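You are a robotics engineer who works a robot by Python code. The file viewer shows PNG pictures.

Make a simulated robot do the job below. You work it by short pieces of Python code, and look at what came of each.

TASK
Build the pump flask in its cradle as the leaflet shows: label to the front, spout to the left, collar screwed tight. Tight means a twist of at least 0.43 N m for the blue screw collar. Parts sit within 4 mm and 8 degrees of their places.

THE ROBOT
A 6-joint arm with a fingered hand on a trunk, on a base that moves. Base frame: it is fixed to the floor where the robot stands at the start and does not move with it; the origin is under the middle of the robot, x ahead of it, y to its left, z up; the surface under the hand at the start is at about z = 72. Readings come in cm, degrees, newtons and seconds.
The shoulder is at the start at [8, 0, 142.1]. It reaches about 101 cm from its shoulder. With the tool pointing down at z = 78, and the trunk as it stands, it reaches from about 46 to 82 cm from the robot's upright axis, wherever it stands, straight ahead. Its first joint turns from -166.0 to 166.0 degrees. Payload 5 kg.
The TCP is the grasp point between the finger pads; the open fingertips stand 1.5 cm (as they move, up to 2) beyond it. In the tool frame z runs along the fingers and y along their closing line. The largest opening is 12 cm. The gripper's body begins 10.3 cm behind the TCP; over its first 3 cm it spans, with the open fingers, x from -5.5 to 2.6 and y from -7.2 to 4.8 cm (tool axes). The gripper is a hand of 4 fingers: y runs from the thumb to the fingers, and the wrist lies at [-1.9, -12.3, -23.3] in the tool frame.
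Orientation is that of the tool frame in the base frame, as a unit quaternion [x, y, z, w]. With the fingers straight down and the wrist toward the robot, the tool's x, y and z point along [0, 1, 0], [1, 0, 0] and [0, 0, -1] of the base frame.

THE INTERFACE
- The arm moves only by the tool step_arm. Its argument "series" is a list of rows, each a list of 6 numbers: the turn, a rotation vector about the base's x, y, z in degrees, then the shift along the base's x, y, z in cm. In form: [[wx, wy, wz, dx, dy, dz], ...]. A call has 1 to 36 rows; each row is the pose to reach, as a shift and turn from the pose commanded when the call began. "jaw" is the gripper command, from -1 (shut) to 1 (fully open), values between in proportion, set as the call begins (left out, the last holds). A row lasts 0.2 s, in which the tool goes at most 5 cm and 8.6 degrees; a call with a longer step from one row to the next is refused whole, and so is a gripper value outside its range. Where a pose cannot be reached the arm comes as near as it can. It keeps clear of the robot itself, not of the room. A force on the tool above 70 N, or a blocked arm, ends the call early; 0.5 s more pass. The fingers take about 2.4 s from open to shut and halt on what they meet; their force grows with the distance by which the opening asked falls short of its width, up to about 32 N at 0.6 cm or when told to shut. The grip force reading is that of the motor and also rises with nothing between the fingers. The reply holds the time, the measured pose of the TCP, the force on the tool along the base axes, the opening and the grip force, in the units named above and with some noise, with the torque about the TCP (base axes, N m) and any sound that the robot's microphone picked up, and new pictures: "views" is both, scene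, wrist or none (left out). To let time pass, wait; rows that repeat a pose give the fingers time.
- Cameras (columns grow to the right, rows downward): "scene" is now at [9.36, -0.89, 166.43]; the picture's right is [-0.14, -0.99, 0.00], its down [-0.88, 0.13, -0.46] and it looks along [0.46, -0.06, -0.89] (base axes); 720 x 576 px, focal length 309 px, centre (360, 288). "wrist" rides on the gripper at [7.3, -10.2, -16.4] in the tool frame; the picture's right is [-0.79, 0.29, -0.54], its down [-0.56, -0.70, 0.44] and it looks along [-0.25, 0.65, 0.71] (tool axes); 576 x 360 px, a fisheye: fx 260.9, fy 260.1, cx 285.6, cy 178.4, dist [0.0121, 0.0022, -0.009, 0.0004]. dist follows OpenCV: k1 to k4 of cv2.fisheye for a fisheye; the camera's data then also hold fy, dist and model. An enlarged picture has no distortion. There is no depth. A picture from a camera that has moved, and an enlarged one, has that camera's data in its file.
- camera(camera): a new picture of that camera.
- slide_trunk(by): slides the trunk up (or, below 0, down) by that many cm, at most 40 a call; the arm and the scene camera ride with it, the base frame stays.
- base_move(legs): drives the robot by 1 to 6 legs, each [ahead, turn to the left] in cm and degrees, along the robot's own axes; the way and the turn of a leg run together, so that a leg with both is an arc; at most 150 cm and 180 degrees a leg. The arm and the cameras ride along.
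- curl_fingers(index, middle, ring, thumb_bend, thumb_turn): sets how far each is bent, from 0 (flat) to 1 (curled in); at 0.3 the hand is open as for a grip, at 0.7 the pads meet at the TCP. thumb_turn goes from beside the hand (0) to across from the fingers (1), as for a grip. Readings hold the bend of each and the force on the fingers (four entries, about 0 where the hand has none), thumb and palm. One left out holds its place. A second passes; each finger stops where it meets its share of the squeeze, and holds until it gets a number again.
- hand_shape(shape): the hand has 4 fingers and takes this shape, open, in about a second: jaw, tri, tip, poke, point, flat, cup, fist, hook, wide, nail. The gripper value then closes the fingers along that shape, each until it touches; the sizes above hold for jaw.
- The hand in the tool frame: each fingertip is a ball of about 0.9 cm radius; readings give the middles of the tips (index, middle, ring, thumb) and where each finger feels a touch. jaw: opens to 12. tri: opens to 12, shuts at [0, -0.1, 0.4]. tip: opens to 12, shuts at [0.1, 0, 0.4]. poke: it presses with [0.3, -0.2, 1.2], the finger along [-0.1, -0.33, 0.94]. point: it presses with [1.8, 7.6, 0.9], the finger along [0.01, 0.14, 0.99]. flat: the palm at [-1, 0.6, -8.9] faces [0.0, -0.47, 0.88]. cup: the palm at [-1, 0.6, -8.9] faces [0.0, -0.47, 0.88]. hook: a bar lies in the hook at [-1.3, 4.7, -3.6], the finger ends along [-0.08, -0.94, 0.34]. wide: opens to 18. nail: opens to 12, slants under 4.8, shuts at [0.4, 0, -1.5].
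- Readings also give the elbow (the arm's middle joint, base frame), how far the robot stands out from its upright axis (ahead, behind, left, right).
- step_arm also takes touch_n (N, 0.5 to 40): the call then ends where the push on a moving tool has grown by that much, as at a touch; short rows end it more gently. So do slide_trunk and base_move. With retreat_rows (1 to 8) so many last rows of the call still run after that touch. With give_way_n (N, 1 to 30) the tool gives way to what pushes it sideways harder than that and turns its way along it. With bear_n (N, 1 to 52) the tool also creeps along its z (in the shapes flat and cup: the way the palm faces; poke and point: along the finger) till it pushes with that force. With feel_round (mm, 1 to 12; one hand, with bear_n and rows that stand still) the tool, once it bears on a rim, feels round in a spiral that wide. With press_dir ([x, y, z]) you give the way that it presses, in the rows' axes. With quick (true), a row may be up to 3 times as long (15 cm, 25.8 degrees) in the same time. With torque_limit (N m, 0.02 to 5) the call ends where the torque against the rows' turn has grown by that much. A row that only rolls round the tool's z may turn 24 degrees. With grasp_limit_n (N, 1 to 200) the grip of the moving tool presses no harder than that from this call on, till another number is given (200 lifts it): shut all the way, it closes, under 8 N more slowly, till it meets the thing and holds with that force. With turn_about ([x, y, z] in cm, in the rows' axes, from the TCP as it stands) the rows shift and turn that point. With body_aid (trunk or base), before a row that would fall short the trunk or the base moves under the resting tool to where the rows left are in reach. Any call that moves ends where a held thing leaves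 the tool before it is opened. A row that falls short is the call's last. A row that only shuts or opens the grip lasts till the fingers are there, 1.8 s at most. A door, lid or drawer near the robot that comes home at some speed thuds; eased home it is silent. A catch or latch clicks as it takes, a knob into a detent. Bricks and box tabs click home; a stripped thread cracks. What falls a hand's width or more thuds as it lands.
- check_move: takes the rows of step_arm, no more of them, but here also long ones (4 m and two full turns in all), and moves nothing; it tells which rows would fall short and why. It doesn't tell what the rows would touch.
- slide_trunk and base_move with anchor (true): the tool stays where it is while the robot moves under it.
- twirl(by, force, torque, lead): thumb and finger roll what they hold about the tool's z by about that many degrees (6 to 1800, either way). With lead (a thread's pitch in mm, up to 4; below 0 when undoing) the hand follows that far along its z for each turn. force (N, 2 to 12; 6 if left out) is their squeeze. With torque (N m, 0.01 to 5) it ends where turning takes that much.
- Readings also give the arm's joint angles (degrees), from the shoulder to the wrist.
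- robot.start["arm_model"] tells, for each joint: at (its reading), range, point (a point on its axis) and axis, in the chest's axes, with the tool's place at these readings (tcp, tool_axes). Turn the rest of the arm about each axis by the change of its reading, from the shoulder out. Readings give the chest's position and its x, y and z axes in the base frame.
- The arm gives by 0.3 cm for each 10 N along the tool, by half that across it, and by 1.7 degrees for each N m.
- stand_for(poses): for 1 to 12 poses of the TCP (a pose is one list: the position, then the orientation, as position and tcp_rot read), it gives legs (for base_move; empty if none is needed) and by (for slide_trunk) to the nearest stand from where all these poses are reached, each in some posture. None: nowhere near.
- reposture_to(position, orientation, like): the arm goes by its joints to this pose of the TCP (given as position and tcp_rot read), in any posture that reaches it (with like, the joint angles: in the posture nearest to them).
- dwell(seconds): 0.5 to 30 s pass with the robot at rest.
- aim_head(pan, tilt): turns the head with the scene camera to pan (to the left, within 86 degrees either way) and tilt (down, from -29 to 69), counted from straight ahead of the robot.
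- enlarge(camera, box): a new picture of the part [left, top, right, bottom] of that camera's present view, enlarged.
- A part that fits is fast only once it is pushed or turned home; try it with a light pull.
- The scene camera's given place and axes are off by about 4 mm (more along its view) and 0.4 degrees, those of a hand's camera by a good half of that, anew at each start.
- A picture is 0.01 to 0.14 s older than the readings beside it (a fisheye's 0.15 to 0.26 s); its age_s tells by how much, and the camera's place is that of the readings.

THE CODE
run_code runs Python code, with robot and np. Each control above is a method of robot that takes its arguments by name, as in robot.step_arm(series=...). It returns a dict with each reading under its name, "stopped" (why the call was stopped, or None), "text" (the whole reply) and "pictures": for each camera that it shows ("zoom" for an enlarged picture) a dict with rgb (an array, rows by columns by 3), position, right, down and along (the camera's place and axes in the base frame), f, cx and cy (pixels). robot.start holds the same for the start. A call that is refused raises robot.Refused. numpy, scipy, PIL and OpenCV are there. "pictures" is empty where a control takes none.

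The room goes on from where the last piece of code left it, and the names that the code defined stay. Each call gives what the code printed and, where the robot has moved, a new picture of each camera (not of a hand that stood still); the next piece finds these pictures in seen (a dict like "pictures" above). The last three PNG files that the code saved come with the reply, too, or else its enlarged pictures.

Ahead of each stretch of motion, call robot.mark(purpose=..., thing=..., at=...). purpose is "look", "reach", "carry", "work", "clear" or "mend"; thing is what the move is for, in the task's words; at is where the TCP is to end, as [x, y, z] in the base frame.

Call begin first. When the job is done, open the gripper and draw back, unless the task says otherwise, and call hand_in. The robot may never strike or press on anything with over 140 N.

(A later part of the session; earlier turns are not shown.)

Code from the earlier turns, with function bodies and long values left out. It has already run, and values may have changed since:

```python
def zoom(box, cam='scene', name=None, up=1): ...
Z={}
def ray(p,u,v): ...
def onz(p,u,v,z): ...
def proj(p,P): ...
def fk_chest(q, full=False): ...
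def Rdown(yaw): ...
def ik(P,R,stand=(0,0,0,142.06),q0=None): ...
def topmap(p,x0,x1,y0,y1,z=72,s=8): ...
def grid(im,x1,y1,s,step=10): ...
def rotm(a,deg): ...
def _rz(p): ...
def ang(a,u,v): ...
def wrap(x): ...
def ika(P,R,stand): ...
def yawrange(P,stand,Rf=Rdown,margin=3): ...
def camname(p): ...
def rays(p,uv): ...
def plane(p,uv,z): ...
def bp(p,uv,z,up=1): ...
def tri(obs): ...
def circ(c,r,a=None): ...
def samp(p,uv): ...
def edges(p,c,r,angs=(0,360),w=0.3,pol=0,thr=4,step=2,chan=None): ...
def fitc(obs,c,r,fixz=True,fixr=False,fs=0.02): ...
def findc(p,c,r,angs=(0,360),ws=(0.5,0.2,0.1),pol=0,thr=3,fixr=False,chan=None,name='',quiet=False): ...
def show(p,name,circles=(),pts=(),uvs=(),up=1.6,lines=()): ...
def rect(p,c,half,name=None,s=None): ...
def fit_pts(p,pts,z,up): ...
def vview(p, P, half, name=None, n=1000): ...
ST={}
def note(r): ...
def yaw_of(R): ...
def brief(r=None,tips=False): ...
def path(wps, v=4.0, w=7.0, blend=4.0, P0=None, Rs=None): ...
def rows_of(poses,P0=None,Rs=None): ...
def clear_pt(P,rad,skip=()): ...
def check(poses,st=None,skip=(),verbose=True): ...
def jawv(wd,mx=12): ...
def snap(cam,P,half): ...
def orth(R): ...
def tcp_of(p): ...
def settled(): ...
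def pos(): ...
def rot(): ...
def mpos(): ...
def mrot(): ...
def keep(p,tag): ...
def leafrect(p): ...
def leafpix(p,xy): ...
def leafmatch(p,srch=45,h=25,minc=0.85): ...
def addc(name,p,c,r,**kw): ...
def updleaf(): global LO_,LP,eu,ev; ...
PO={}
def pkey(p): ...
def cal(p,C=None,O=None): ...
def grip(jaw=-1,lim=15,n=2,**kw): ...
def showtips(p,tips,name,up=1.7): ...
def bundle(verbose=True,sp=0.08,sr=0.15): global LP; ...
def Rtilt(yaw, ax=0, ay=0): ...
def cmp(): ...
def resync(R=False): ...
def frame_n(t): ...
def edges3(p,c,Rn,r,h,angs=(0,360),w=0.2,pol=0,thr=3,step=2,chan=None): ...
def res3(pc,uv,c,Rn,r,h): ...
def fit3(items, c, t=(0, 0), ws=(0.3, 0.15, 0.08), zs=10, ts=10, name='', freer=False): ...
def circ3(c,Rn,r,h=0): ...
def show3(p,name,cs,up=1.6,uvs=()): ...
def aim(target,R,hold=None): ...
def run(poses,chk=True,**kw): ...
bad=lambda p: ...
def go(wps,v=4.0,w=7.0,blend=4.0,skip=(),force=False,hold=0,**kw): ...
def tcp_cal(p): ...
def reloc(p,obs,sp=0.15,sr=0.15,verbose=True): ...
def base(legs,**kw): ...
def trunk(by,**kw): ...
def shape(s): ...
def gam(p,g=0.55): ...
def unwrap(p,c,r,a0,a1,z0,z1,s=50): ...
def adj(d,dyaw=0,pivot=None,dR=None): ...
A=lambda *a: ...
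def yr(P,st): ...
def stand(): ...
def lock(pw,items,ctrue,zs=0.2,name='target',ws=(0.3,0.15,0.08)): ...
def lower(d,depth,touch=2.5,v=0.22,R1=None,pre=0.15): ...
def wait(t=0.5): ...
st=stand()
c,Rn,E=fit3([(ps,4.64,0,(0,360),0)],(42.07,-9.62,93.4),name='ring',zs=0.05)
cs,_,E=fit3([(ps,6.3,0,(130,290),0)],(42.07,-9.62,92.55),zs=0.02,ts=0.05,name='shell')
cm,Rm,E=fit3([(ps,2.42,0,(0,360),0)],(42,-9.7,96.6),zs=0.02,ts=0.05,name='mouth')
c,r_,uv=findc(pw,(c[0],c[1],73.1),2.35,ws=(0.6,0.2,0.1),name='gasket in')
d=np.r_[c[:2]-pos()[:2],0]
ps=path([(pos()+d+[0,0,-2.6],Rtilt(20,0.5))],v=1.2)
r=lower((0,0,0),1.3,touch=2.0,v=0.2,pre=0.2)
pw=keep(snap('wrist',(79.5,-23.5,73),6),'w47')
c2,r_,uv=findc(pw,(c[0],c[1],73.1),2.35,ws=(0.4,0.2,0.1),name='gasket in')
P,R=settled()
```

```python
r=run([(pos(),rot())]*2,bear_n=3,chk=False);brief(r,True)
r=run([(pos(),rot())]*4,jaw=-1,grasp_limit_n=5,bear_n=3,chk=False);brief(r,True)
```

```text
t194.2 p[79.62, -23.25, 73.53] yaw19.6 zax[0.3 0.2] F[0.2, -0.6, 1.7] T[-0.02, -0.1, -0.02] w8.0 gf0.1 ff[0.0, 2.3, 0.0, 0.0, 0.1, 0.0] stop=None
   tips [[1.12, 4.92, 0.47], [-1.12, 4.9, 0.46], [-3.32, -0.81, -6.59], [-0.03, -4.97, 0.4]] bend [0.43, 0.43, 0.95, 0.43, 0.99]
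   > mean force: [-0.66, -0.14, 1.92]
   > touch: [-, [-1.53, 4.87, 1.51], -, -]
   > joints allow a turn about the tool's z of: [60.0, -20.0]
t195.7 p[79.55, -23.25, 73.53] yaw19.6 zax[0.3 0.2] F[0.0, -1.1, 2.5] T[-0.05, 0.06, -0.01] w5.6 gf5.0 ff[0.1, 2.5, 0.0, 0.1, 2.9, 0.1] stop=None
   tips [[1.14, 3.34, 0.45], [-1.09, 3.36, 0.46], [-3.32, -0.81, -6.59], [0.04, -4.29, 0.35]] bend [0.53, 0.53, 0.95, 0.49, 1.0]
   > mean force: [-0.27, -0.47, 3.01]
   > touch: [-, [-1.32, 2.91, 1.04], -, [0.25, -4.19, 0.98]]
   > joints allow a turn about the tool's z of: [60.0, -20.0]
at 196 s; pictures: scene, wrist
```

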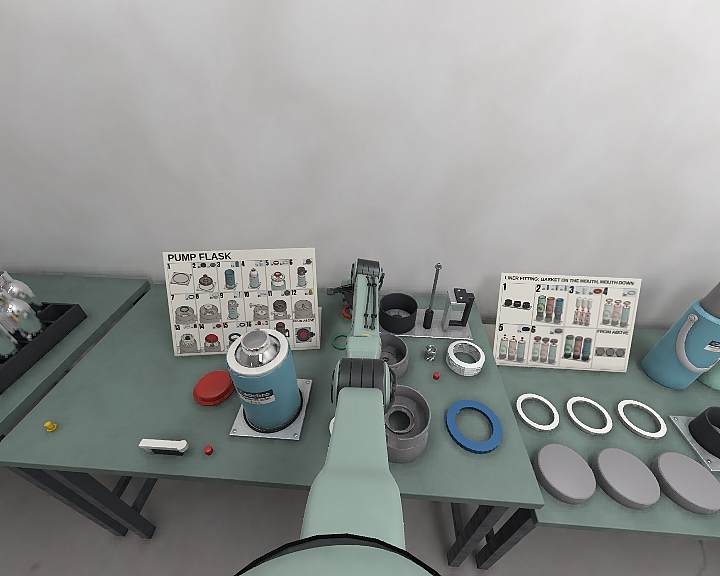

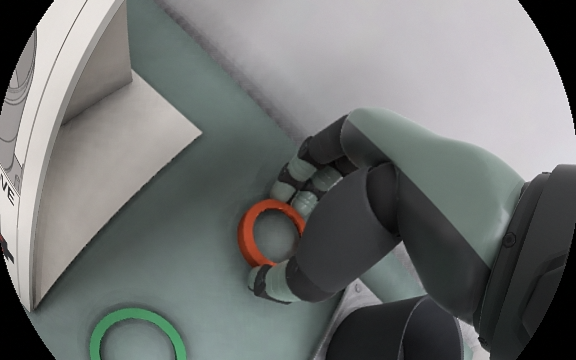

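```python
pw=keep(snap('wrist',(79.5,-23.5,73),6),'w48')
c2,r_,uv=findc(pw,(c[0],c[1],73.1),2.35,ws=(0.4,0.2,0.1),name='gasket in');P,R=settled();print(R.T@(c2-P))
show3(pw,'b.png',[circ(c2,r_),[P+R@np.array(t) for t in ST['fingertips']]])
```

```text
gasket in c [ 79.211 -23.586  73.1  ] r 2.335 n 129 / 142 rms 0.007
[ 0.01583546 -0.20547315  0.39584236]
at 196 s; pictures: b.png
```

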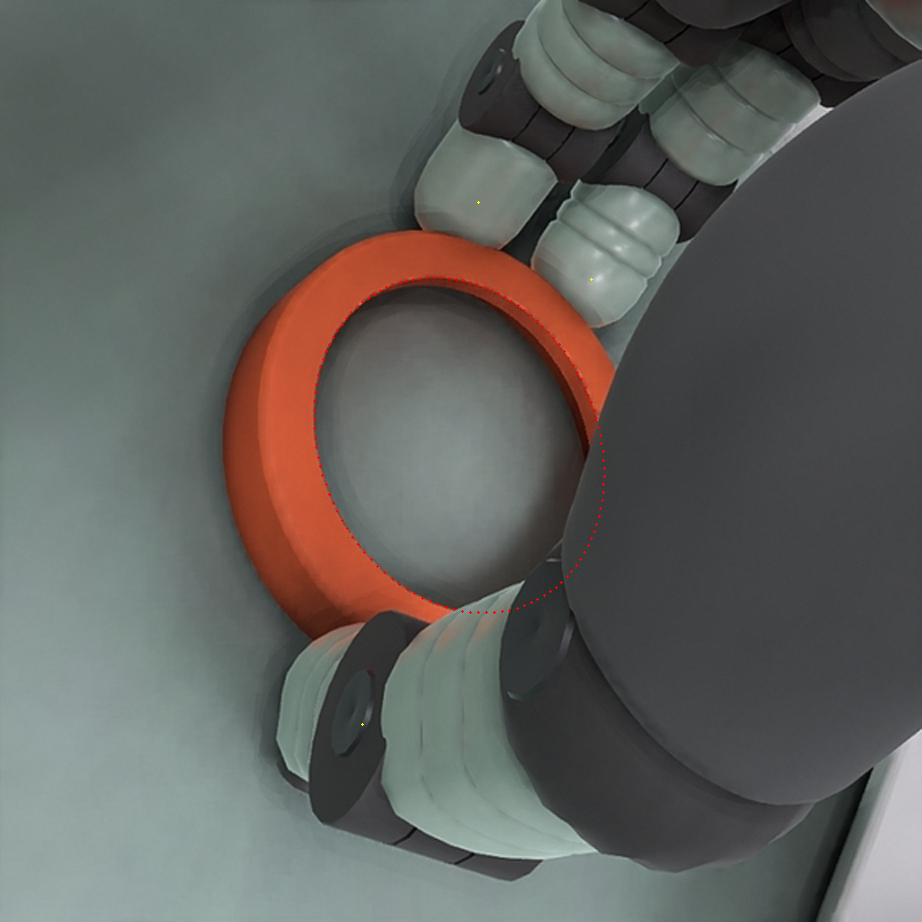

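```python
robot.mark(purpose='carry',thing='orange gasket',at=[42.1,-9.62,97.4])
resync()
ps=path([(pos()+[0,0,1.5],None)],v=0.4)
r=run([(pos(),rot())]+ps+[ps[-1]]*2,chk=False);brief(r,True)
pw=keep(snap('wrist',pos()-[0,0,0.5],6),'w49');P,R=settled()
cg,Rn,E=fit3([(pw,2.35,0,(0,360),0)],P+R@np.array([0,-0.2,0.45]),zs=0.1,name='gasket');print(R.T@(cg-P))
show3(pw,'b.png',[circ3(cg,Rn,2.35),[P+R@np.array(t) for t in ST['fingertips']]])
```

```text
t197.7 p[79.74, -23.29, 74.94] yaw19.6 zax[0.3 0.2] F[-0.2, 0.6, -0.4] T[-0.01, 0.01, 0.03] w5.36 gf5.1 ff[2.8, 2.7, 0.1, 0.0, 5.3, 0.0] stop=None
   tips [[1.08, 3.32, 0.57], [-1.16, 3.34, 0.56], [-3.22, -0.6, -7.73], [0.03, -4.2, 0.4]] bend [0.54, 0.54, 1.0, 0.5, 1.0]
   > mean force: [-0.11, 0.23, 0.05]
   > touch: [[0.8, 2.64, 0.54], [-0.92, 2.73, 0.51], -, [-0.02, -3.4, 0.36]]
   > joints allow a turn about the tool's z of: [60.0, -20.0]
gasket c [ 80.097 -23.636  73.381] tilt(rx,ry) [ 4.91 -2.9 ] dr -0.0 n 129 [175] rms 0.018
[-0.3087408   0.47727429  1.62451209]
at 198 s; pictures: scene, wrist, b.png
```

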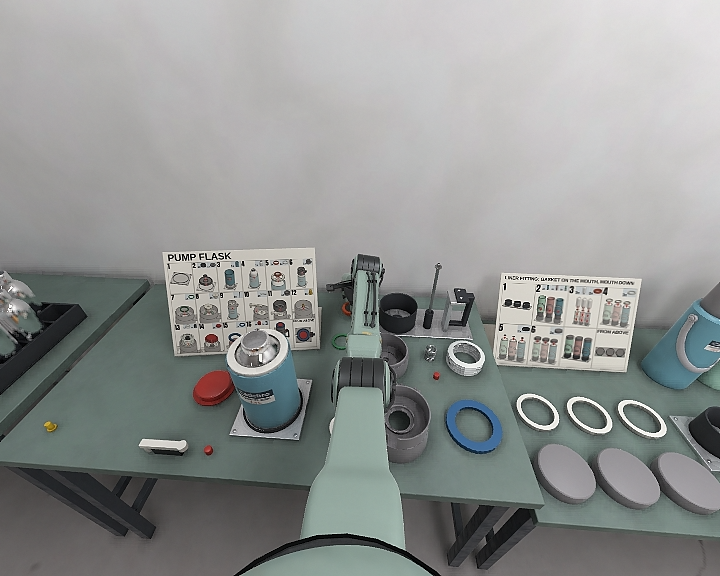

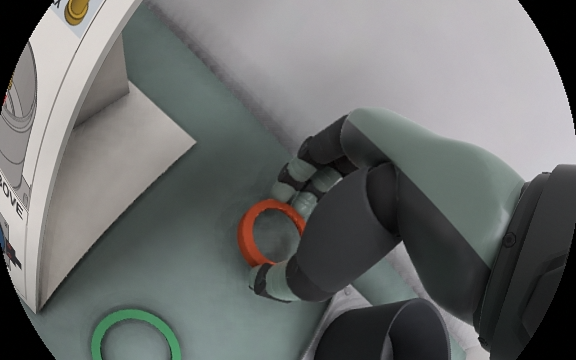

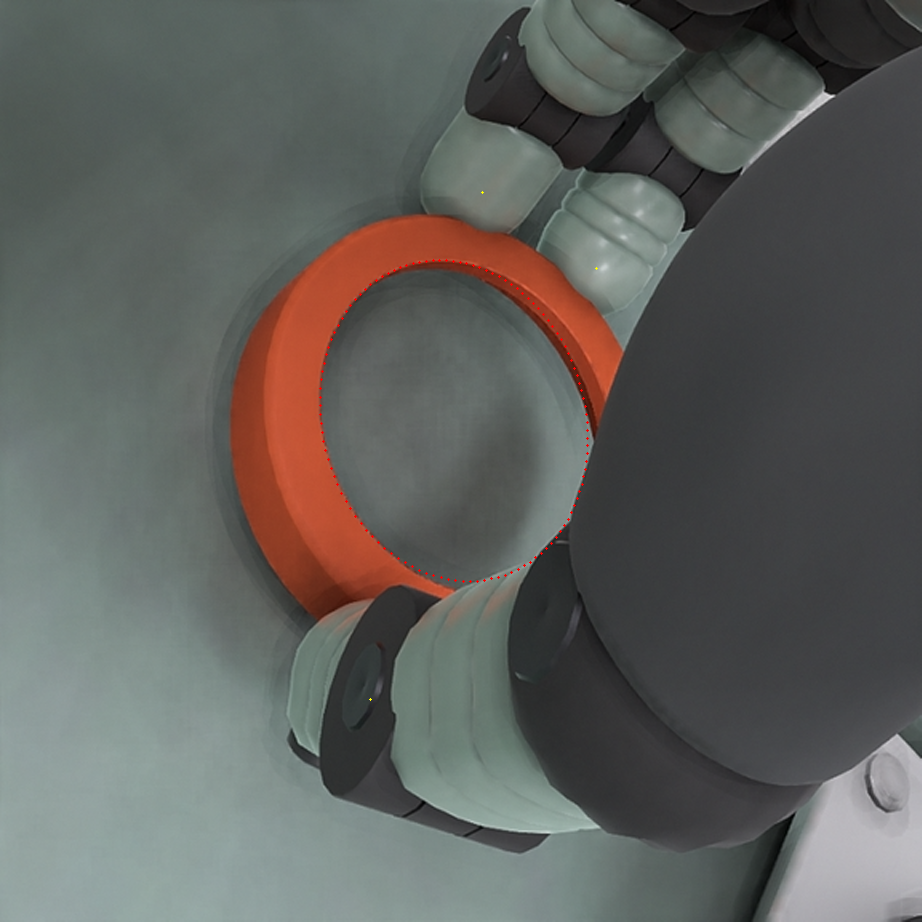

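```python
cg,Rn,E=fit3([(pw,2.35,0,(-25,185),0)],P+R@np.array([0,-0.2,0.35]),zs=0.1,name='gasket');HOLD=R.T@(cg-P);print(HOLD)
r=trunk(32)
print(ST['finger forces'],ST['gripper_width'])
Rp=Rdown(-22)
T=aim((42.1,-9.62,96.6+0.8+1.1),Rp,hold=np.array([0,-0.25,0.35]))
r=go([((52,-13.5,103.5),-10),(T+[0,0,2.0],Rp),(T,Rp)],skip=('stack',),hold=3,blend=2.5)
brief(r,True)
ps=keep(snap('scene',(42.07,-9.62,96.5),7),'s50');pw=keep(snap('wrist',(42.07,-9.62,97),6),'w50')
show(ps,'a.png');show(pw,'b.png')
```

```text
gasket c [ 79.326 -23.575  74.629] tilt(rx,ry) [-1.25  0.03] dr -0.0 n 105 [105] rms 0.004
[ 0.0071422  -0.21923974  0.37135285]
t202.0 p[79.63, -23.32, 106.79] yaw19.6 zax[0.3 0.2] F[-0.3, -0.9, 0.5] T[0.01, 0.01, 0.01] w5.36 gf5.0 ff[2.8, 2.7, 0.1, 0.1, 5.4, 0.0] stop=None
   > touch: [[0.85, 2.53, 0.53], [-0.88, 2.69, 0.49], -, [0.07, -3.39, 0.39]]
chest [-8.64, -38.01, 148.07]
[2.8, 2.7, 0.1, 0.1, 5.4, 0.0] 5.36
n 13 joint margin (np.float64(13.5), 11, [-27.0, 11.0, 0.0, 111.0, -34.0, -101.0, 52.0]) arm clear (np.float64(16.8), 2, 'palm', 'leaflet') open-finger clear (np.float64(6.9), 3, 'leaflet')
t205.2 p[42.43, -9.37, 98.92] yaw-21.8 zax[-0.2  0. ] F[0.2, 0.2, -0.9] T[-0.01, -0.02, 0.0] w5.33 gf5.0 ff[2.8, 2.7, 0.0, 0.0, 5.3, 0.0] stop=None
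   > mean force: [0.38, -0.03, -0.35]
   > touch: [[0.89, 2.55, 0.5], [-0.82, 2.73, 0.53], -, [-0.01, -3.4, 0.41]]
   > joints allow a turn about the tool's z of: [30.0, -140.0]
t205.2 p[42.43, -9.37, 98.92] yaw-21.8 zax[-0.2  0. ] F[0.2, 0.2, -0.9] T[-0.01, -0.02, 0.0] w5.33 gf5.0 ff[2.8, 2.7, 0.0, 0.0, 5.3, 0.0] stop=None
   tips [[1.08, 3.32, 0.57], [-1.16, 3.34, 0.56], [-3.22, -0.6, -7.73], [0.03, -4.2, 0.4]] bend [0.54, 0.54, 1.0, 0.5, 1.0]
   > mean force: [0.38, -0.03, -0.35]
   > touch: [[0.89, 2.55, 0.5], [-0.82, 2.73, 0.53], -, [-0.01, -3.4, 0.41]]
   > joints allow a turn about the tool's z of: [30.0, -140.0]
at 205 s; pictures: scene, wrist, a.png, b.png
```

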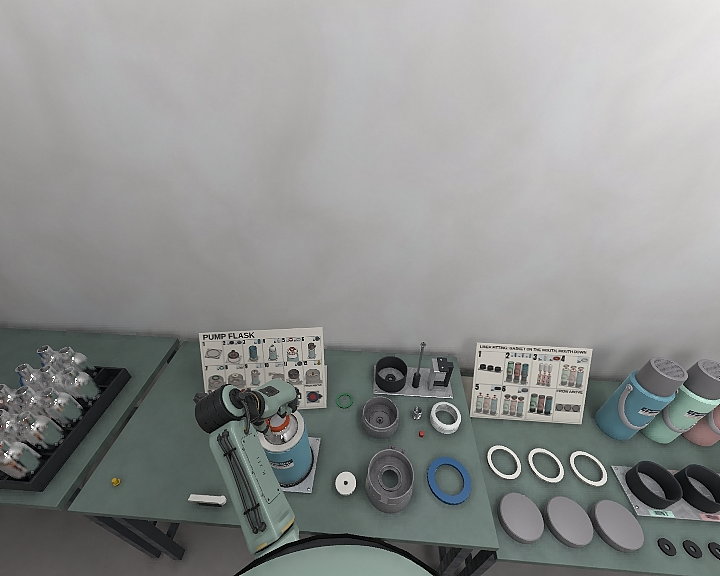

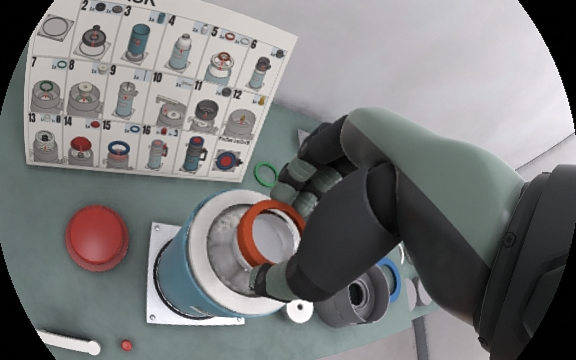

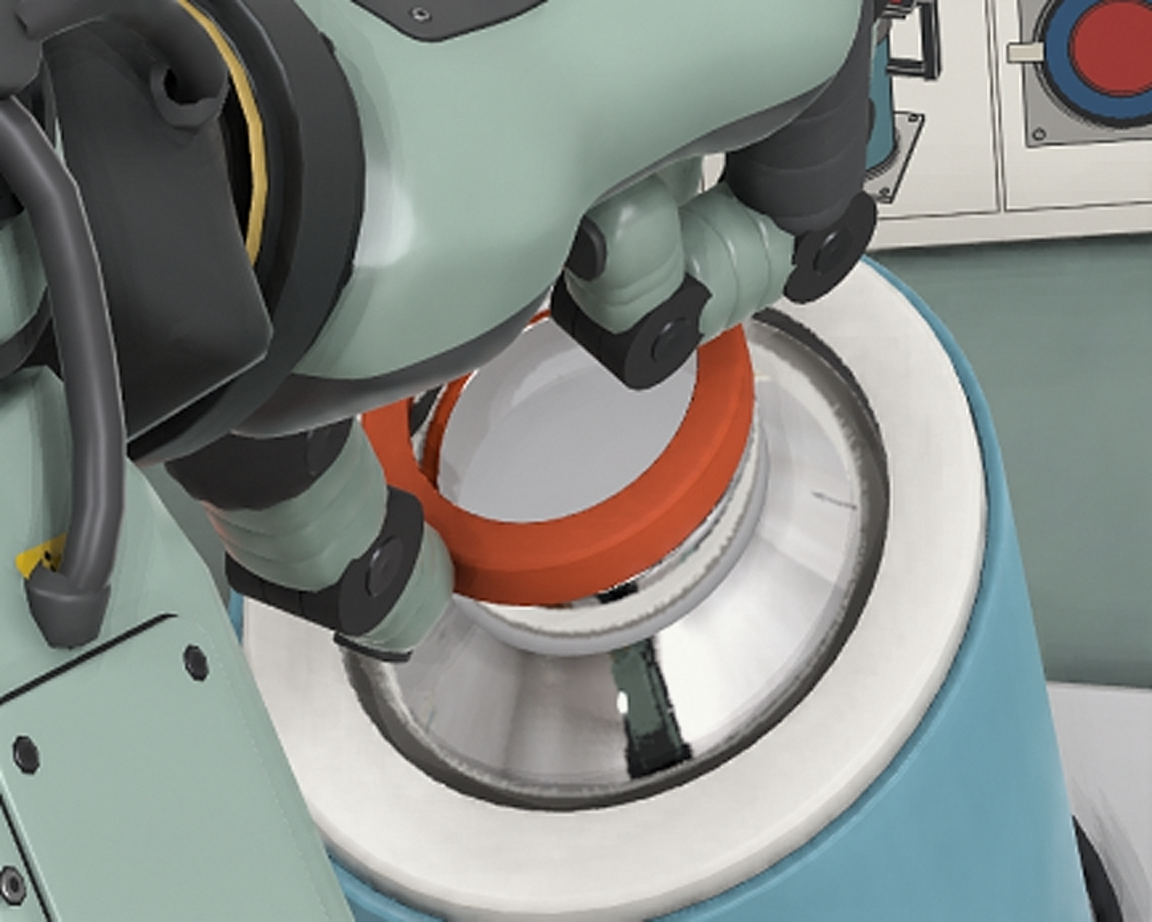

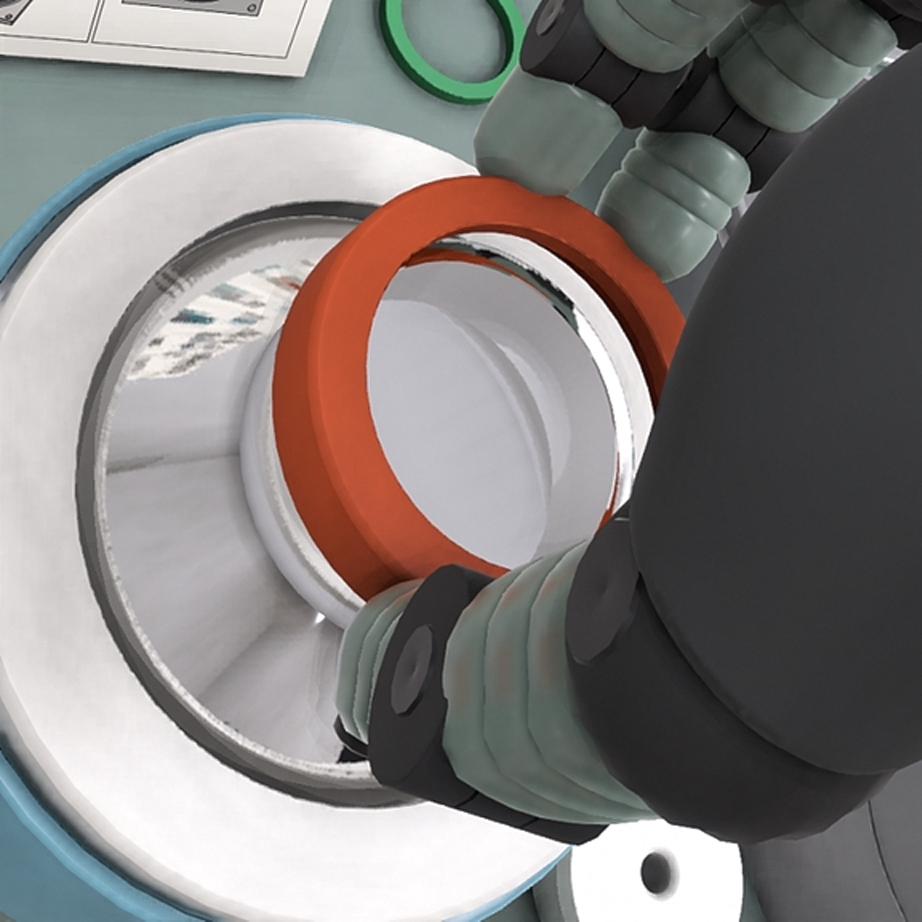

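```python
ps,pw=Z['s50'],Z['w50'];PO.clear()
RING=np.array([42.104,-9.646,93.468])
o1=lock(ps,[(ps,4.64,0,(170,380),0)],RING,zs=0.005,name='ring s');print(o1)
o2=lock(pw,[(pw,4.64,0,(20,165),0)],RING,zs=0.15,name='ring w');print(o2)
P,R=settled();g0=P+R@HOLD;print('pred',g0,P)
cg,Rn,E=fit3([(pw,2.35,0,(-60,140),0)],g0+o2,zs=0.1,name='gasket w')
cg2,Rn2,E=fit3([(ps,2.35,0,(130,290),0)],cg,zs=0.005,ts=0.5,name='gasket s')
cg3,Rn3,E=fit3([(ps,2.35,0,(130,290),0),(pw,2.35,0,(-60,140),0)],cg,zs=1,name='gasket both')
M=np.array([42.18,-9.617,96.6])
show3(ps,'a.png',[circ3(cg3,Rn3,2.35),circ(M,2.42),circ(M,2.75),circ(RING,4.64)]);show3(pw,'b.png',[circ3(cg3,Rn3,2.35),circ(M,2.42),circ(M,2.75),circ(RING,4.64)])
```

```text
ring s c [42.102 -9.685 93.468] tilt(rx,ry) [-0.01 -0.01] dr 0.0 n 90 [94] rms 0.009
[ 0.00206721  0.03894199 -0.00013019]
ring w c [42.065 -9.698 93.501] tilt(rx,ry) [0. 0.] dr 0.0 n 73 [73] rms 0.006
[ 0.03935559  0.05215605 -0.03344214]
pred [41.93439982 -9.45492745 98.61727892] [42.13533056 -9.54368703 98.98845084]
gasket w c [41.982 -9.396 98.575] tilt(rx,ry) [-1.1   1.33] dr -0.0 n 88 [100] rms 0.008
gasket s c [41.98  -9.396 98.575] tilt(rx,ry) [-0.04 -0.03] dr -0.0 n 78 [80] rms 0.006
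gasket both c [41.982 -9.402 98.552] tilt(rx,ry) [-0.67  0.51] dr 0.0 n 170 [80, 100] rms 0.009
at 205 s; pictures: a.png, b.png
```

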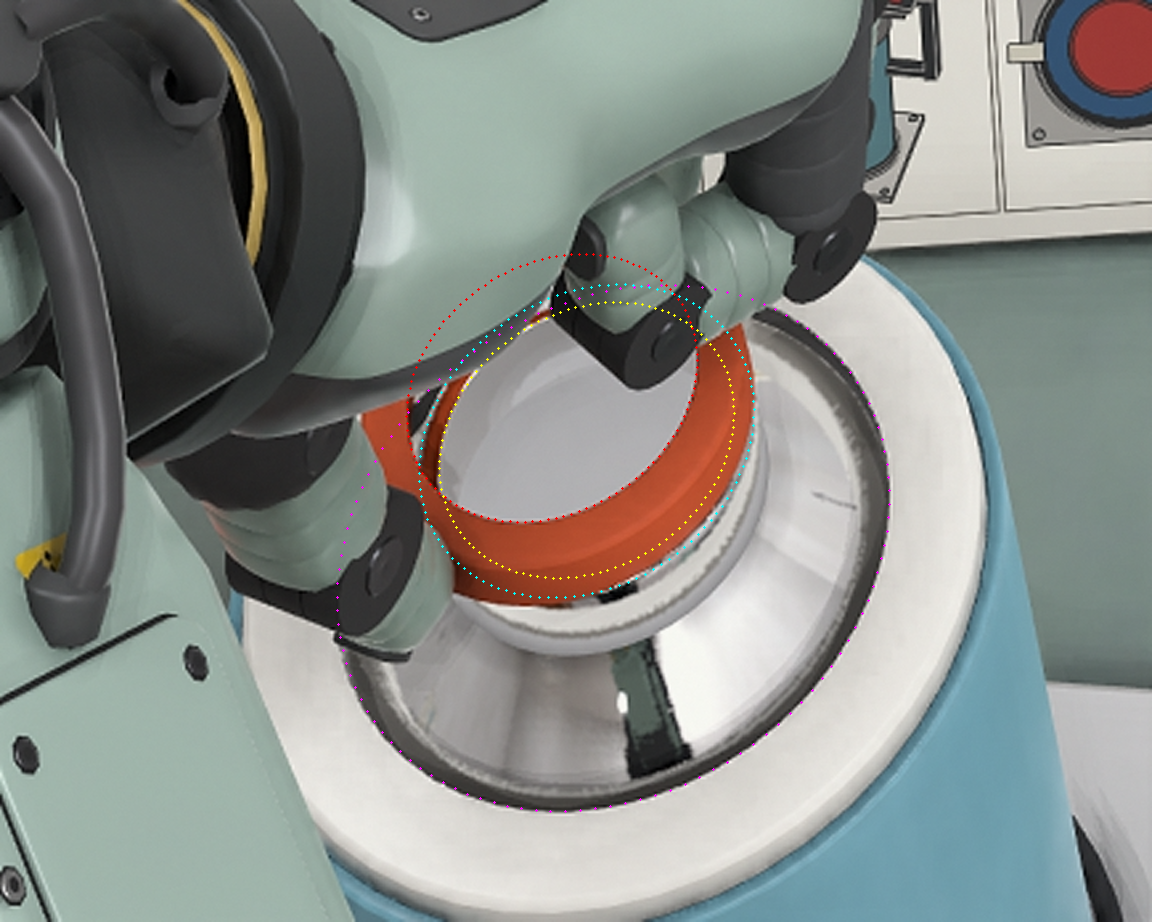

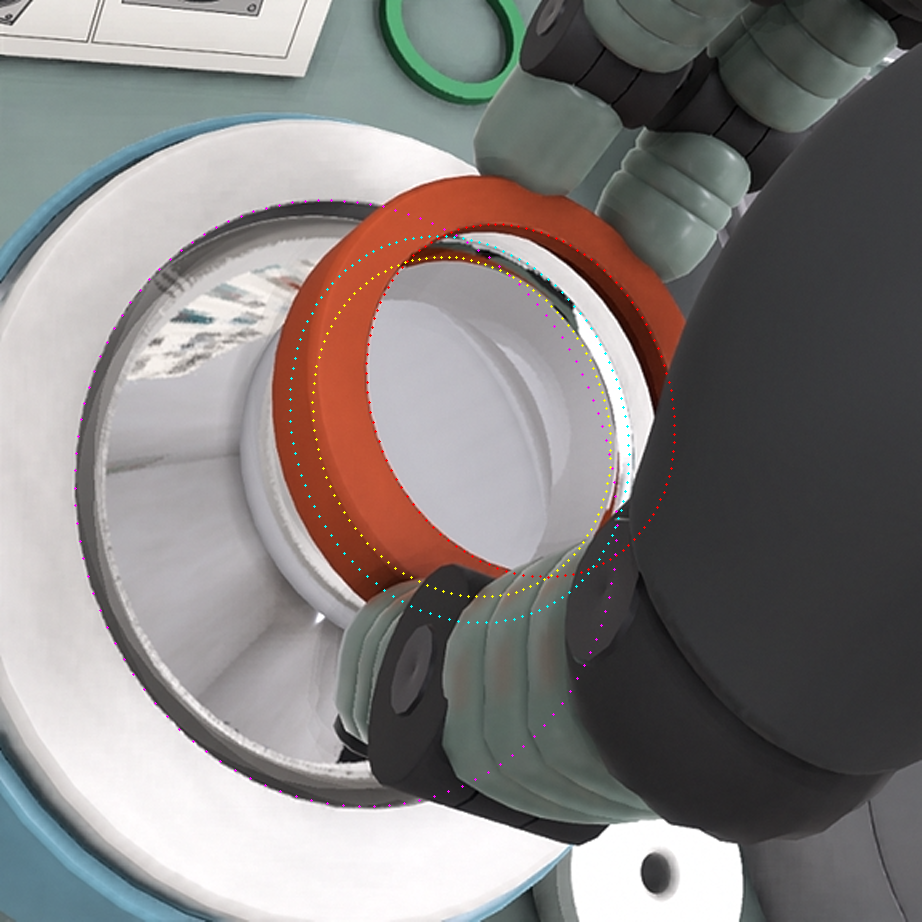

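```python
PO.clear();resync()
r=lower((0.17,-0.22,0),2.0,touch=2.5,v=0.22,pre=0.5)
r=wait(0.5)
def meas_gasket(tag):
    ps=keep(snap('scene',(42.07,-9.62,96.5),7),'s'+tag);pw=keep(snap('wrist',(42.07,-9.62,96.5),6.5),'w'+tag);PO.clear()
    o1=lock(ps,[(ps,4.64,0,(170,380),0)],RING,zs=0.005,name='ring s');o2=lock(pw,[(pw,4.64,0,(30,165),0)],RING,zs=0.15,name='ring w')
    P,R=settled();g0=P+R@HOLD+o2
    cg3,Rn3,E=fit3([(ps,2.35,0,(130,290),0),(pw,2.35,0,(-60,140),0)],g0,zs=1,name='gasket both')
    show3(ps,'a.png',[circ3(cg3,Rn3,2.35)]);show3(pw,'b.png',[circ3(cg3,Rn3,2.35)]);PO.clear();return cg3
meas_gasket('51')
```

```text
t207.8 p[42.46, -9.7, 97.33] yaw-21.8 zax[-0.2  0. ] F[-0.3, 0.4, 0.2] T[0.02, -0.03, -0.05] w5.33 gf4.9 ff[3.0, 2.7, 0.1, 0.1, 5.4, 0.0] stop=stopped in row 10: the force on the tool changed by as much as was asked; the commanded pose now lies on the row's line, as far along as the tool got
   tips [[1.08, 3.32, 0.57], [-1.16, 3.34, 0.56], [-3.22, -0.6, -7.73], [0.03, -4.2, 0.4]] bend [0.54, 0.54, 1.0, 0.5, 1.0]
   > touch: [[0.94, 2.66, 0.53], [-0.88, 2.69, 0.47], -, [0.0, -3.35, 0.39]]
   > joints allow a turn about the tool's z of: [30.0, -140.0]
   > heard: snap
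   > stopped in row 10: the force on the tool changed by as much as was asked; the commanded pose now lies on the row's line, as far along as the tool got
   went [ 0.15 -0.15 -1.47]
t208.3 p[42.46, -9.7, 97.33] yaw-21.8 zax[-0.2  0. ] F[0.4, -0.2, 0.6] T[0.01, -0.02, 0.0] w5.33 gf4.9 ff[2.9, 2.8, 0.1, 0.0, 5.4, 0.0] stop=None
   > mean force: [-0.32, 0.11, 0.68]
   > touch: [[1.0, 2.68, 0.49], [-0.94, 2.74, 0.53], -, [0.03, -3.37, 0.39]]
ring s c [42.127 -9.694 93.468] tilt(rx,ry) [-0.01 -0.01] dr 0.0 n 79 [85] rms 0.008
ring w c [42.116 -9.616 93.486] tilt(rx,ry) [0. 0.] dr 0.0 n 68 [68] rms 0.005
gasket both c [42.03  -9.599 97.083] tilt(rx,ry) [2.52 4.29] dr -0.0 n 172 [80, 100] rms 0.013
at 208 s; pictures: scene, wrist, a.png, b.png
```

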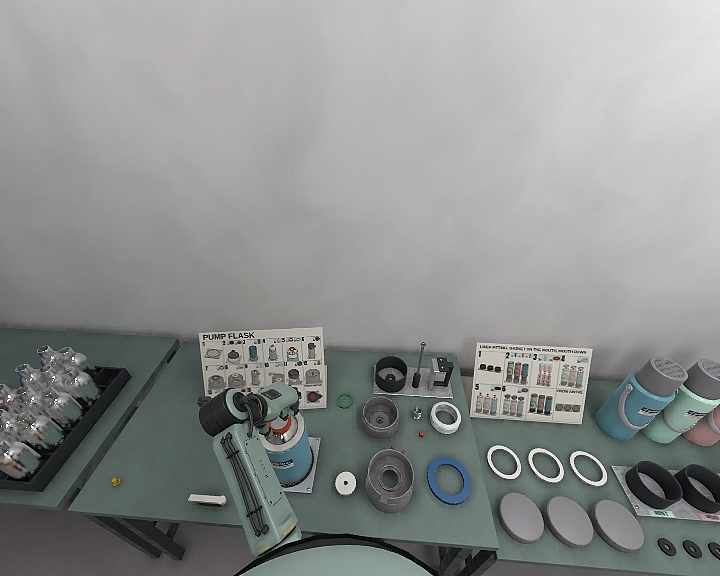

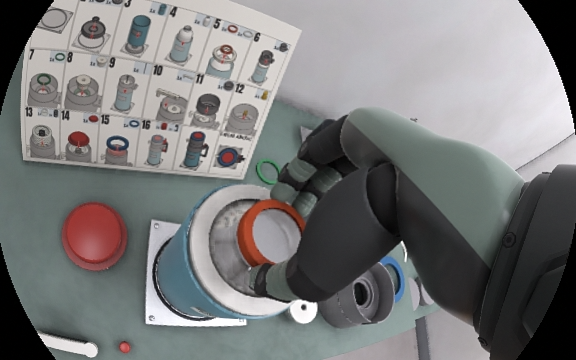

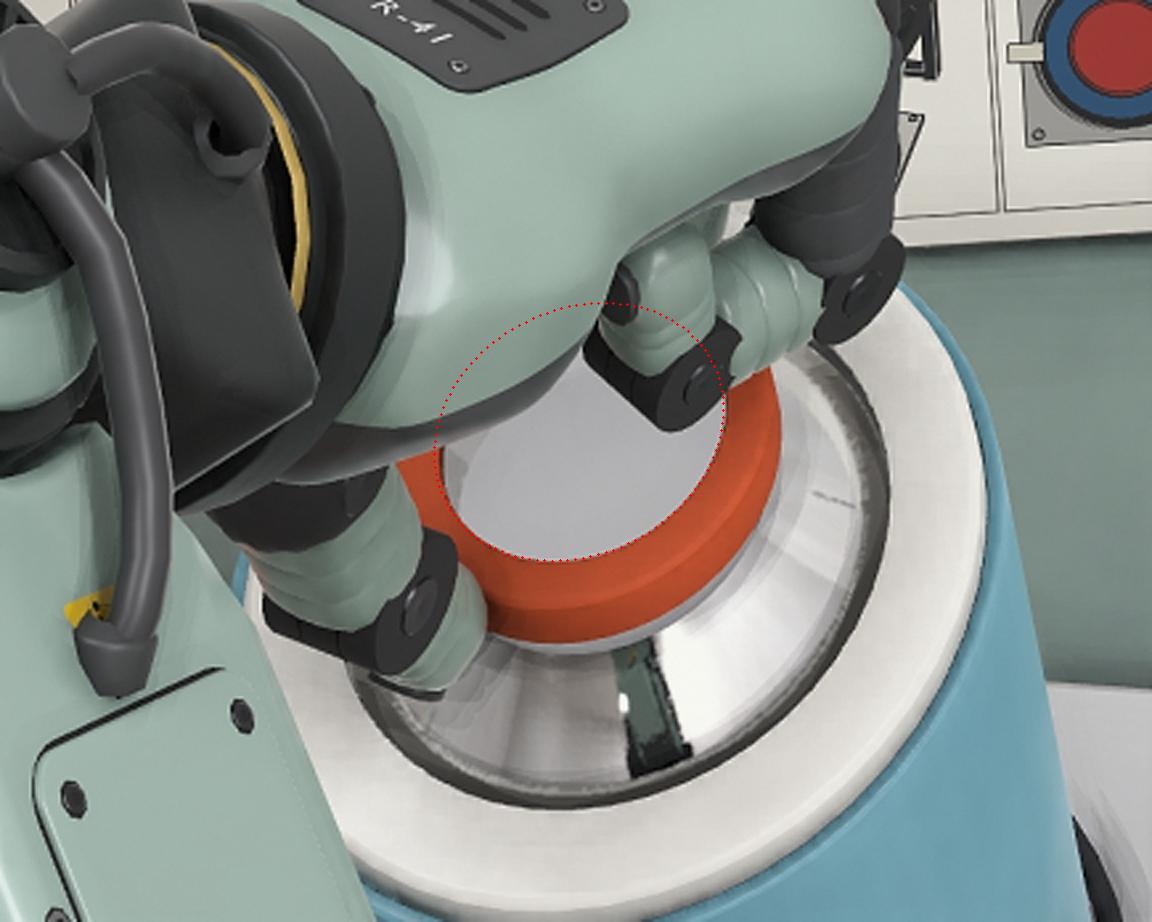

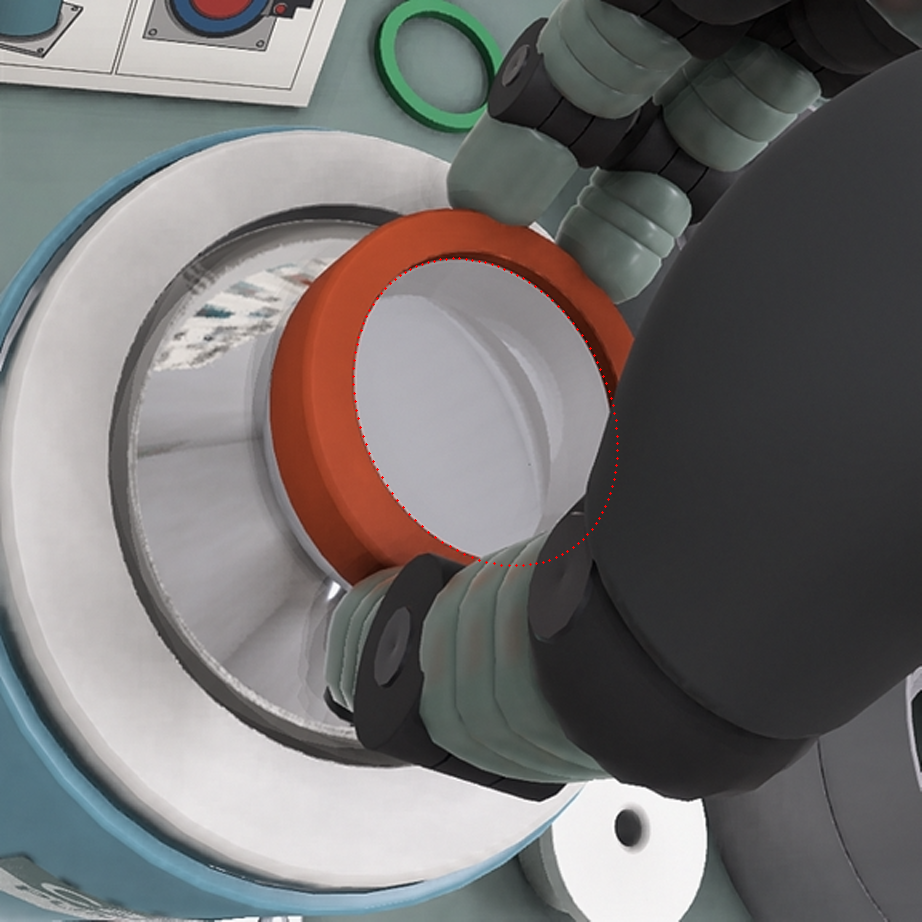

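```python
robot.mark(purpose='work',thing='orange gasket',at=[42.3,-9.7,97.25])
resync();P0=pos()
r=run(path([(P0-[0,0,0.4],None)],v=0.12),touch_n=4,chk=False);brief(r);print(pos()-P0)
P1=pos()
r=run(path([(P0+[0,0,0.25],None)],v=0.12)+[(P0+[0,0,0.25],rot())]*2,chk=False);brief(r,True);print(settled()[0]-P0)
```

```text
t210.1 p[42.57, -9.81, 97.36] yaw-21.8 zax[-0.2  0. ] F[-0.6, 0.8, 1.8] T[0.04, 0.0, -0.04] w5.32 gf5.1 ff[3.2, 2.0, 0.1, 0.0, 5.1, 0.0] stop=stopped in row 6: the force on the tool changed by as much as was asked; the commanded pose now lies on the row's line, as far along as the tool got
   > touch: [[0.97, 2.56, 0.54], [-0.8, 2.7, 0.5], -, [0.02, -3.39, 0.35]]
   > joints allow a turn about the tool's z of: [30.0, -140.0]
   > stopped in row 6: the force on the tool changed by as much as was asked; the commanded pose now lies on the row's line, as far along as the tool got
[ 0.05126071 -0.09563782 -0.22624924]
t211.9 p[42.55, -9.48, 97.82] yaw-21.8 zax[-0.2  0. ] F[-0.1, 0.6, 0.2] T[0.01, 0.04, -0.01] w5.21 gf5.1 ff[2.2, 1.6, 0.0, 0.0, 3.4, 0.0] stop=None
   tips [[1.08, 3.32, 0.57], [-1.12, 3.45, 0.52], [-3.22, -0.6, -7.73], [0.0, -4.01, 0.39]] bend [0.54, 0.53, 1.0, 0.5, 1.0]
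   > mean force: [0.23, 0.24, -1.15]
   > touch: [[0.92, 2.53, 0.79], [-0.88, 2.78, 0.73], -, [0.01, -3.41, 0.77]]
   > joints allow a turn about the tool's z of: [30.0, -140.0]
[-0.12505482  0.07635422  0.39430276]
at 212 s; pictures: scene, wrist
```

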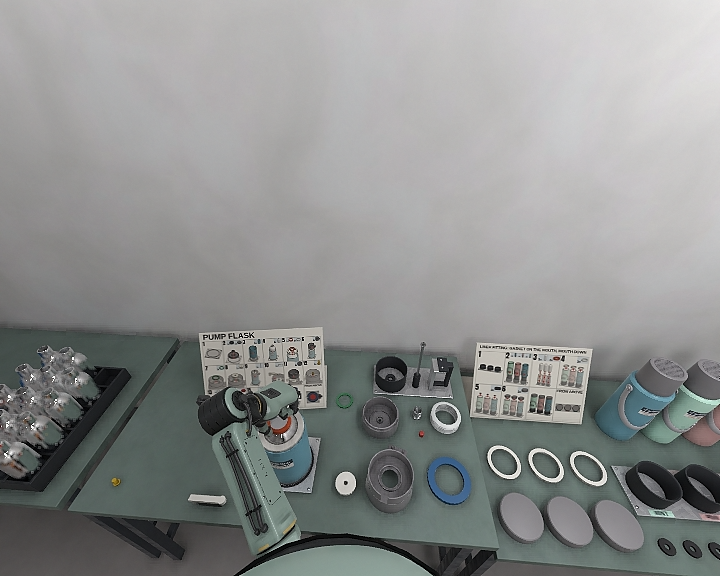

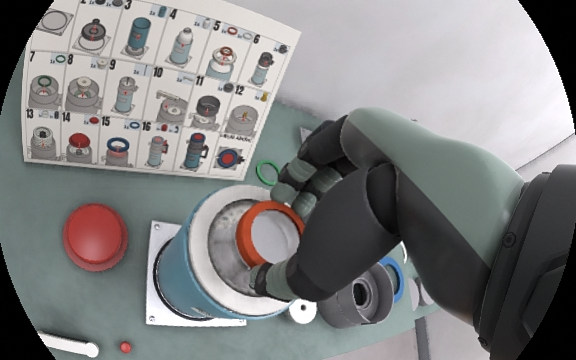

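```python
ps=keep(snap('scene',(41,-40.6,78),11),'shS5')
SHc=np.array([39.63,-40.6,81.36])
cs=[circ(SHc,6.1),circ(SHc,6.35),circ((SHc[0],SHc[1],77.57),2.44),circ((SHc[0],SHc[1],72),6.9)]
show3(ps,'a.png',cs);show3(Z['shS4'],'b.png',cs);show3(Z['shW2'],'c.png',cs)
for k in ['shS','shS2','shS3','shS4','shS5','sh','shW2']: print(k,Z[k]['position'].round(1),round(Z[k]['f']))
```

```text
shS [  2.6  -1.2 169.7] 1778
shS2 [  2.9 -36.  169.7] 2117
shS3 [  2.9 -36.  183.7] 2280
shS4 [  2.9 -36.  143.7] 1646
shS5 [  2.9 -36.  175.7] 1998
sh [ 11.6  -1.2 169.7] 1852
shW2 [ 41.  -20.8 113.2] 936
at 212 s; pictures: a.png, b.png, c.png
```

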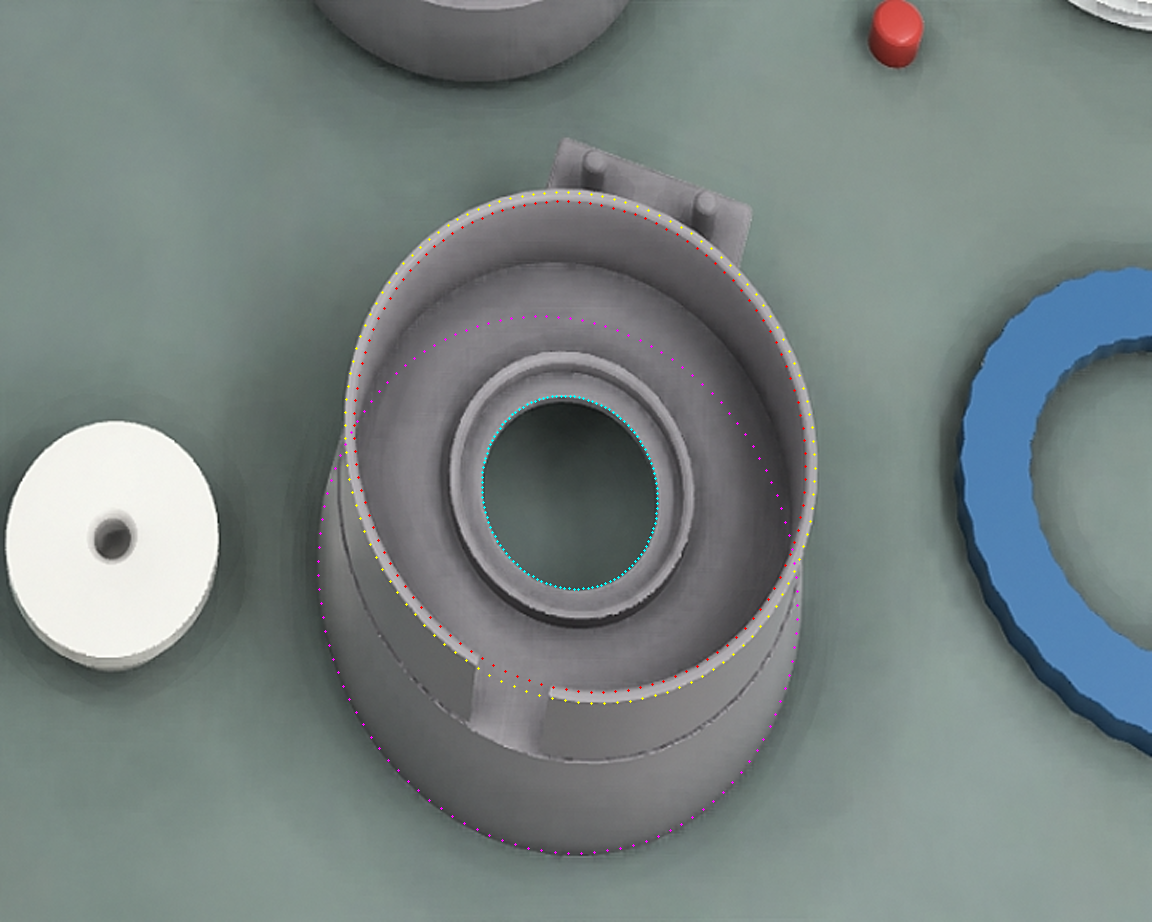

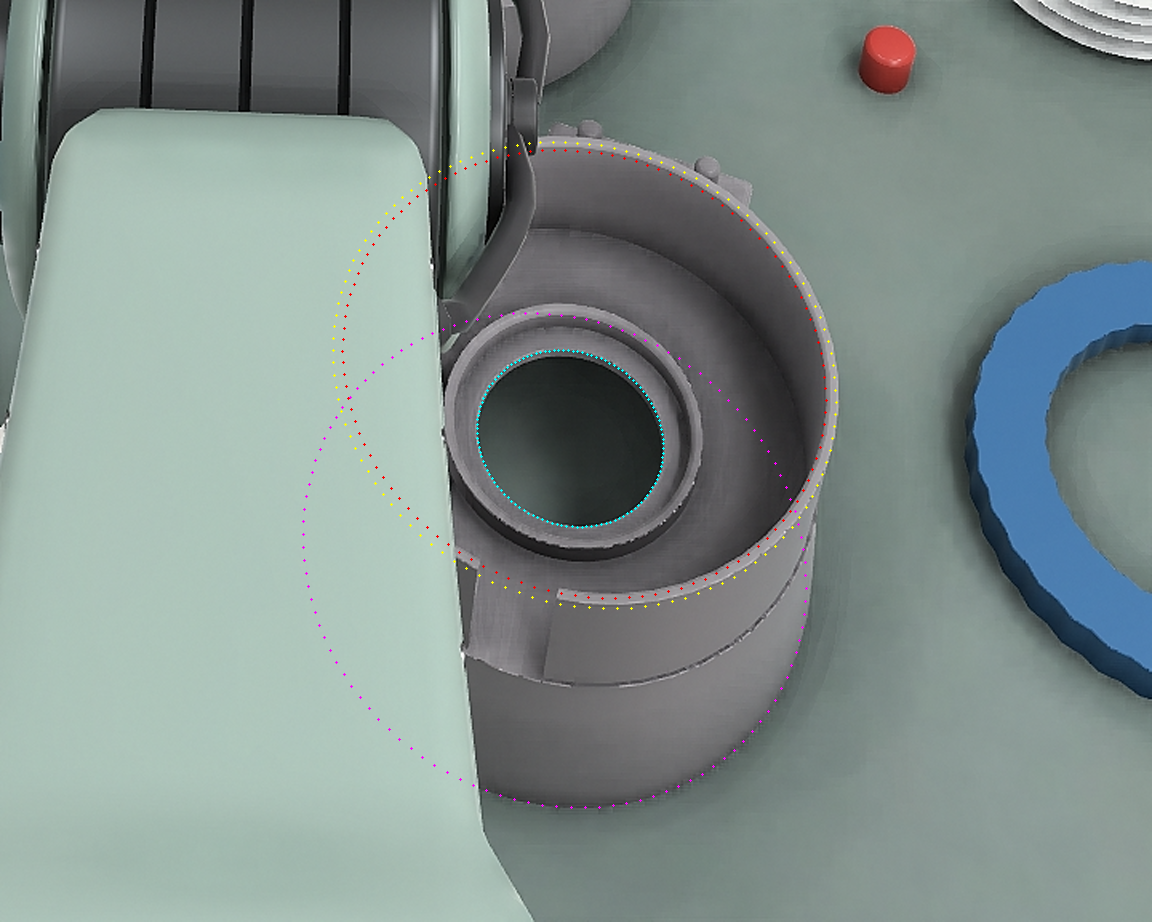

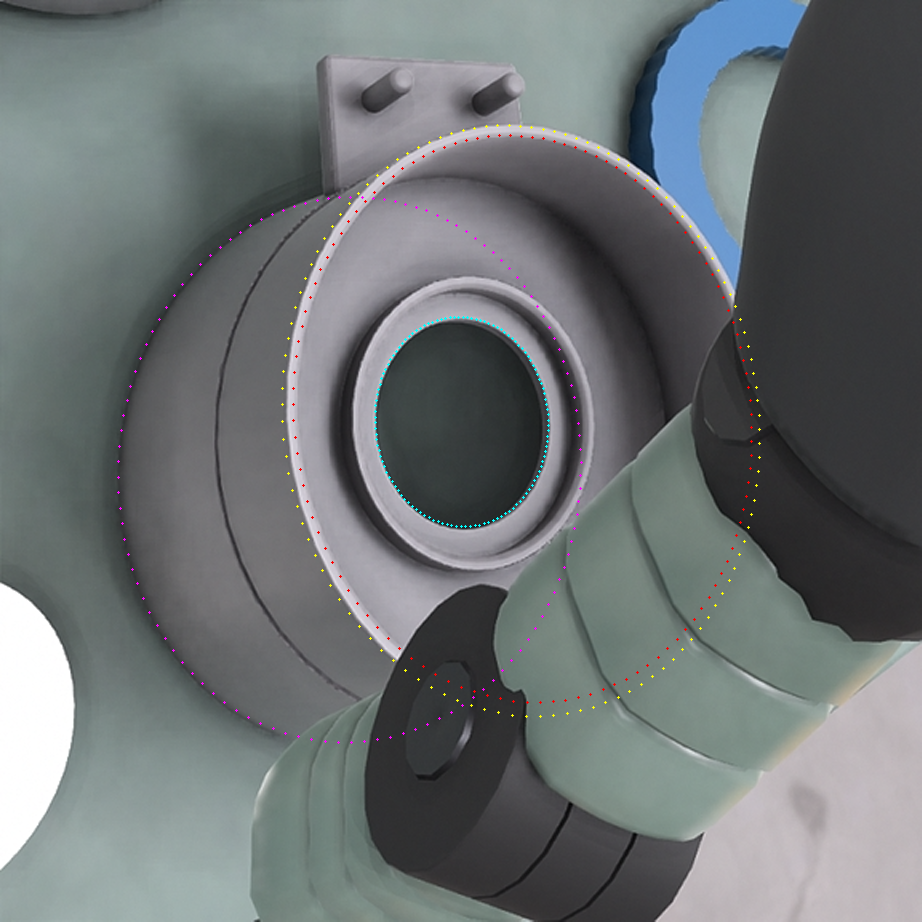

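```python
p1=tri([(Z['shS5'],A(593,159)),(Z['shW2'],A(402,82)),(Z['shS4'],A(590,128))]);p2=tri([(Z['shS5'],A(705,199)),(Z['shW2'],A(512,84)),(Z['shS4'],A(707,165))])
k1=tri([(Z['shS5'],A(566,139)),(Z['shW2'],A(328,56))]);k2=tri([(Z['shS5'],A(752,207)),(Z['shS4'],A(752,183))])
print(p1,p2,k1,k2)
c,r_,uv=findc(Z['shS5'],SHc,6.1,angs=((-170,140)),ws=(0.12,0.08),name='wall in')
n1=bp(Z['shS5'],A(478,661),81.36);n2=bp(Z['shS5'],A(550,692),81.36);print(n1,n2,np.linalg.norm(n1-n2))
def azi(v): return np.degrees(np.arctan2(v[1],v[0]))
f=lambda x: x[0] if isinstance(x,tuple) else x
q1=bp(Z['shS5'],A(593,159),f(p1)[2]);q2=bp(Z['shS5'],A(705,199),f(p1)[2])
print('pins',azi((q1+q2)/2-c),azi(q1-q2)-90,np.linalg.norm(((q1+q2)/2-c)[:2]),np.linalg.norm(q1-q2),'notch',azi((n1+n2)/2-c)-180)
st=stand()
for cz in (130,136,142,148,152,156):
    print(cz,'pick',yawrange((39.63,-40.6,79.5),st[:3]+(cz,)),'lift',yawrange((39.63,-40.6,95),st[:3]+(cz,)),'hover',yawrange((42.07,-9.62,106),st[:3]+(cz,)),'place',yawrange((42.07,-9.62,99),st[:3]+(cz,)))
```

```text
(array([ 48.01359388, -40.69815268,  79.14393433]), [0.032, 0.097, 0.071]) (array([ 47.36712758, -44.02424778,  79.00805198]), [0.035, 0.076, 0.047]) (array([ 49.53433147, -39.94215581,  76.9585211 ]), [0.037, 0.037]) (array([ 48.13622383, -45.54788803,  77.35492013]), [0.009, 0.009])
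wall in c [ 39.671 -40.612  81.36 ] r 6.108 n 155 / 155 rms 0.009
[[ 33.86861585 -38.31012226  81.36      ]] [[ 33.42408117 -40.19391356  81.36      ]] 1.935531130058456
Traceback (most recent call last):
  File "code110", line 9, in <module>
    print('pins',azi((q1+q2)/2-c),azi(q1-q2)-90,np.linalg.norm(((q1+q2)/2-c)[:2]),np.linalg.norm(q1-q2),'notch',azi((n1+n2)/2-c)-180)
                 ~~~^^^^^^^^^^^^^
  File "code110", line 6, in azi
    def azi(v): return np.degrees(np.arctan2(v[1],v[0]))
                                             ~^^^
IndexError: index 1 is out of bounds for axis 0 with size 1
at 212 s; pictures: none, as the robot has not moved
```

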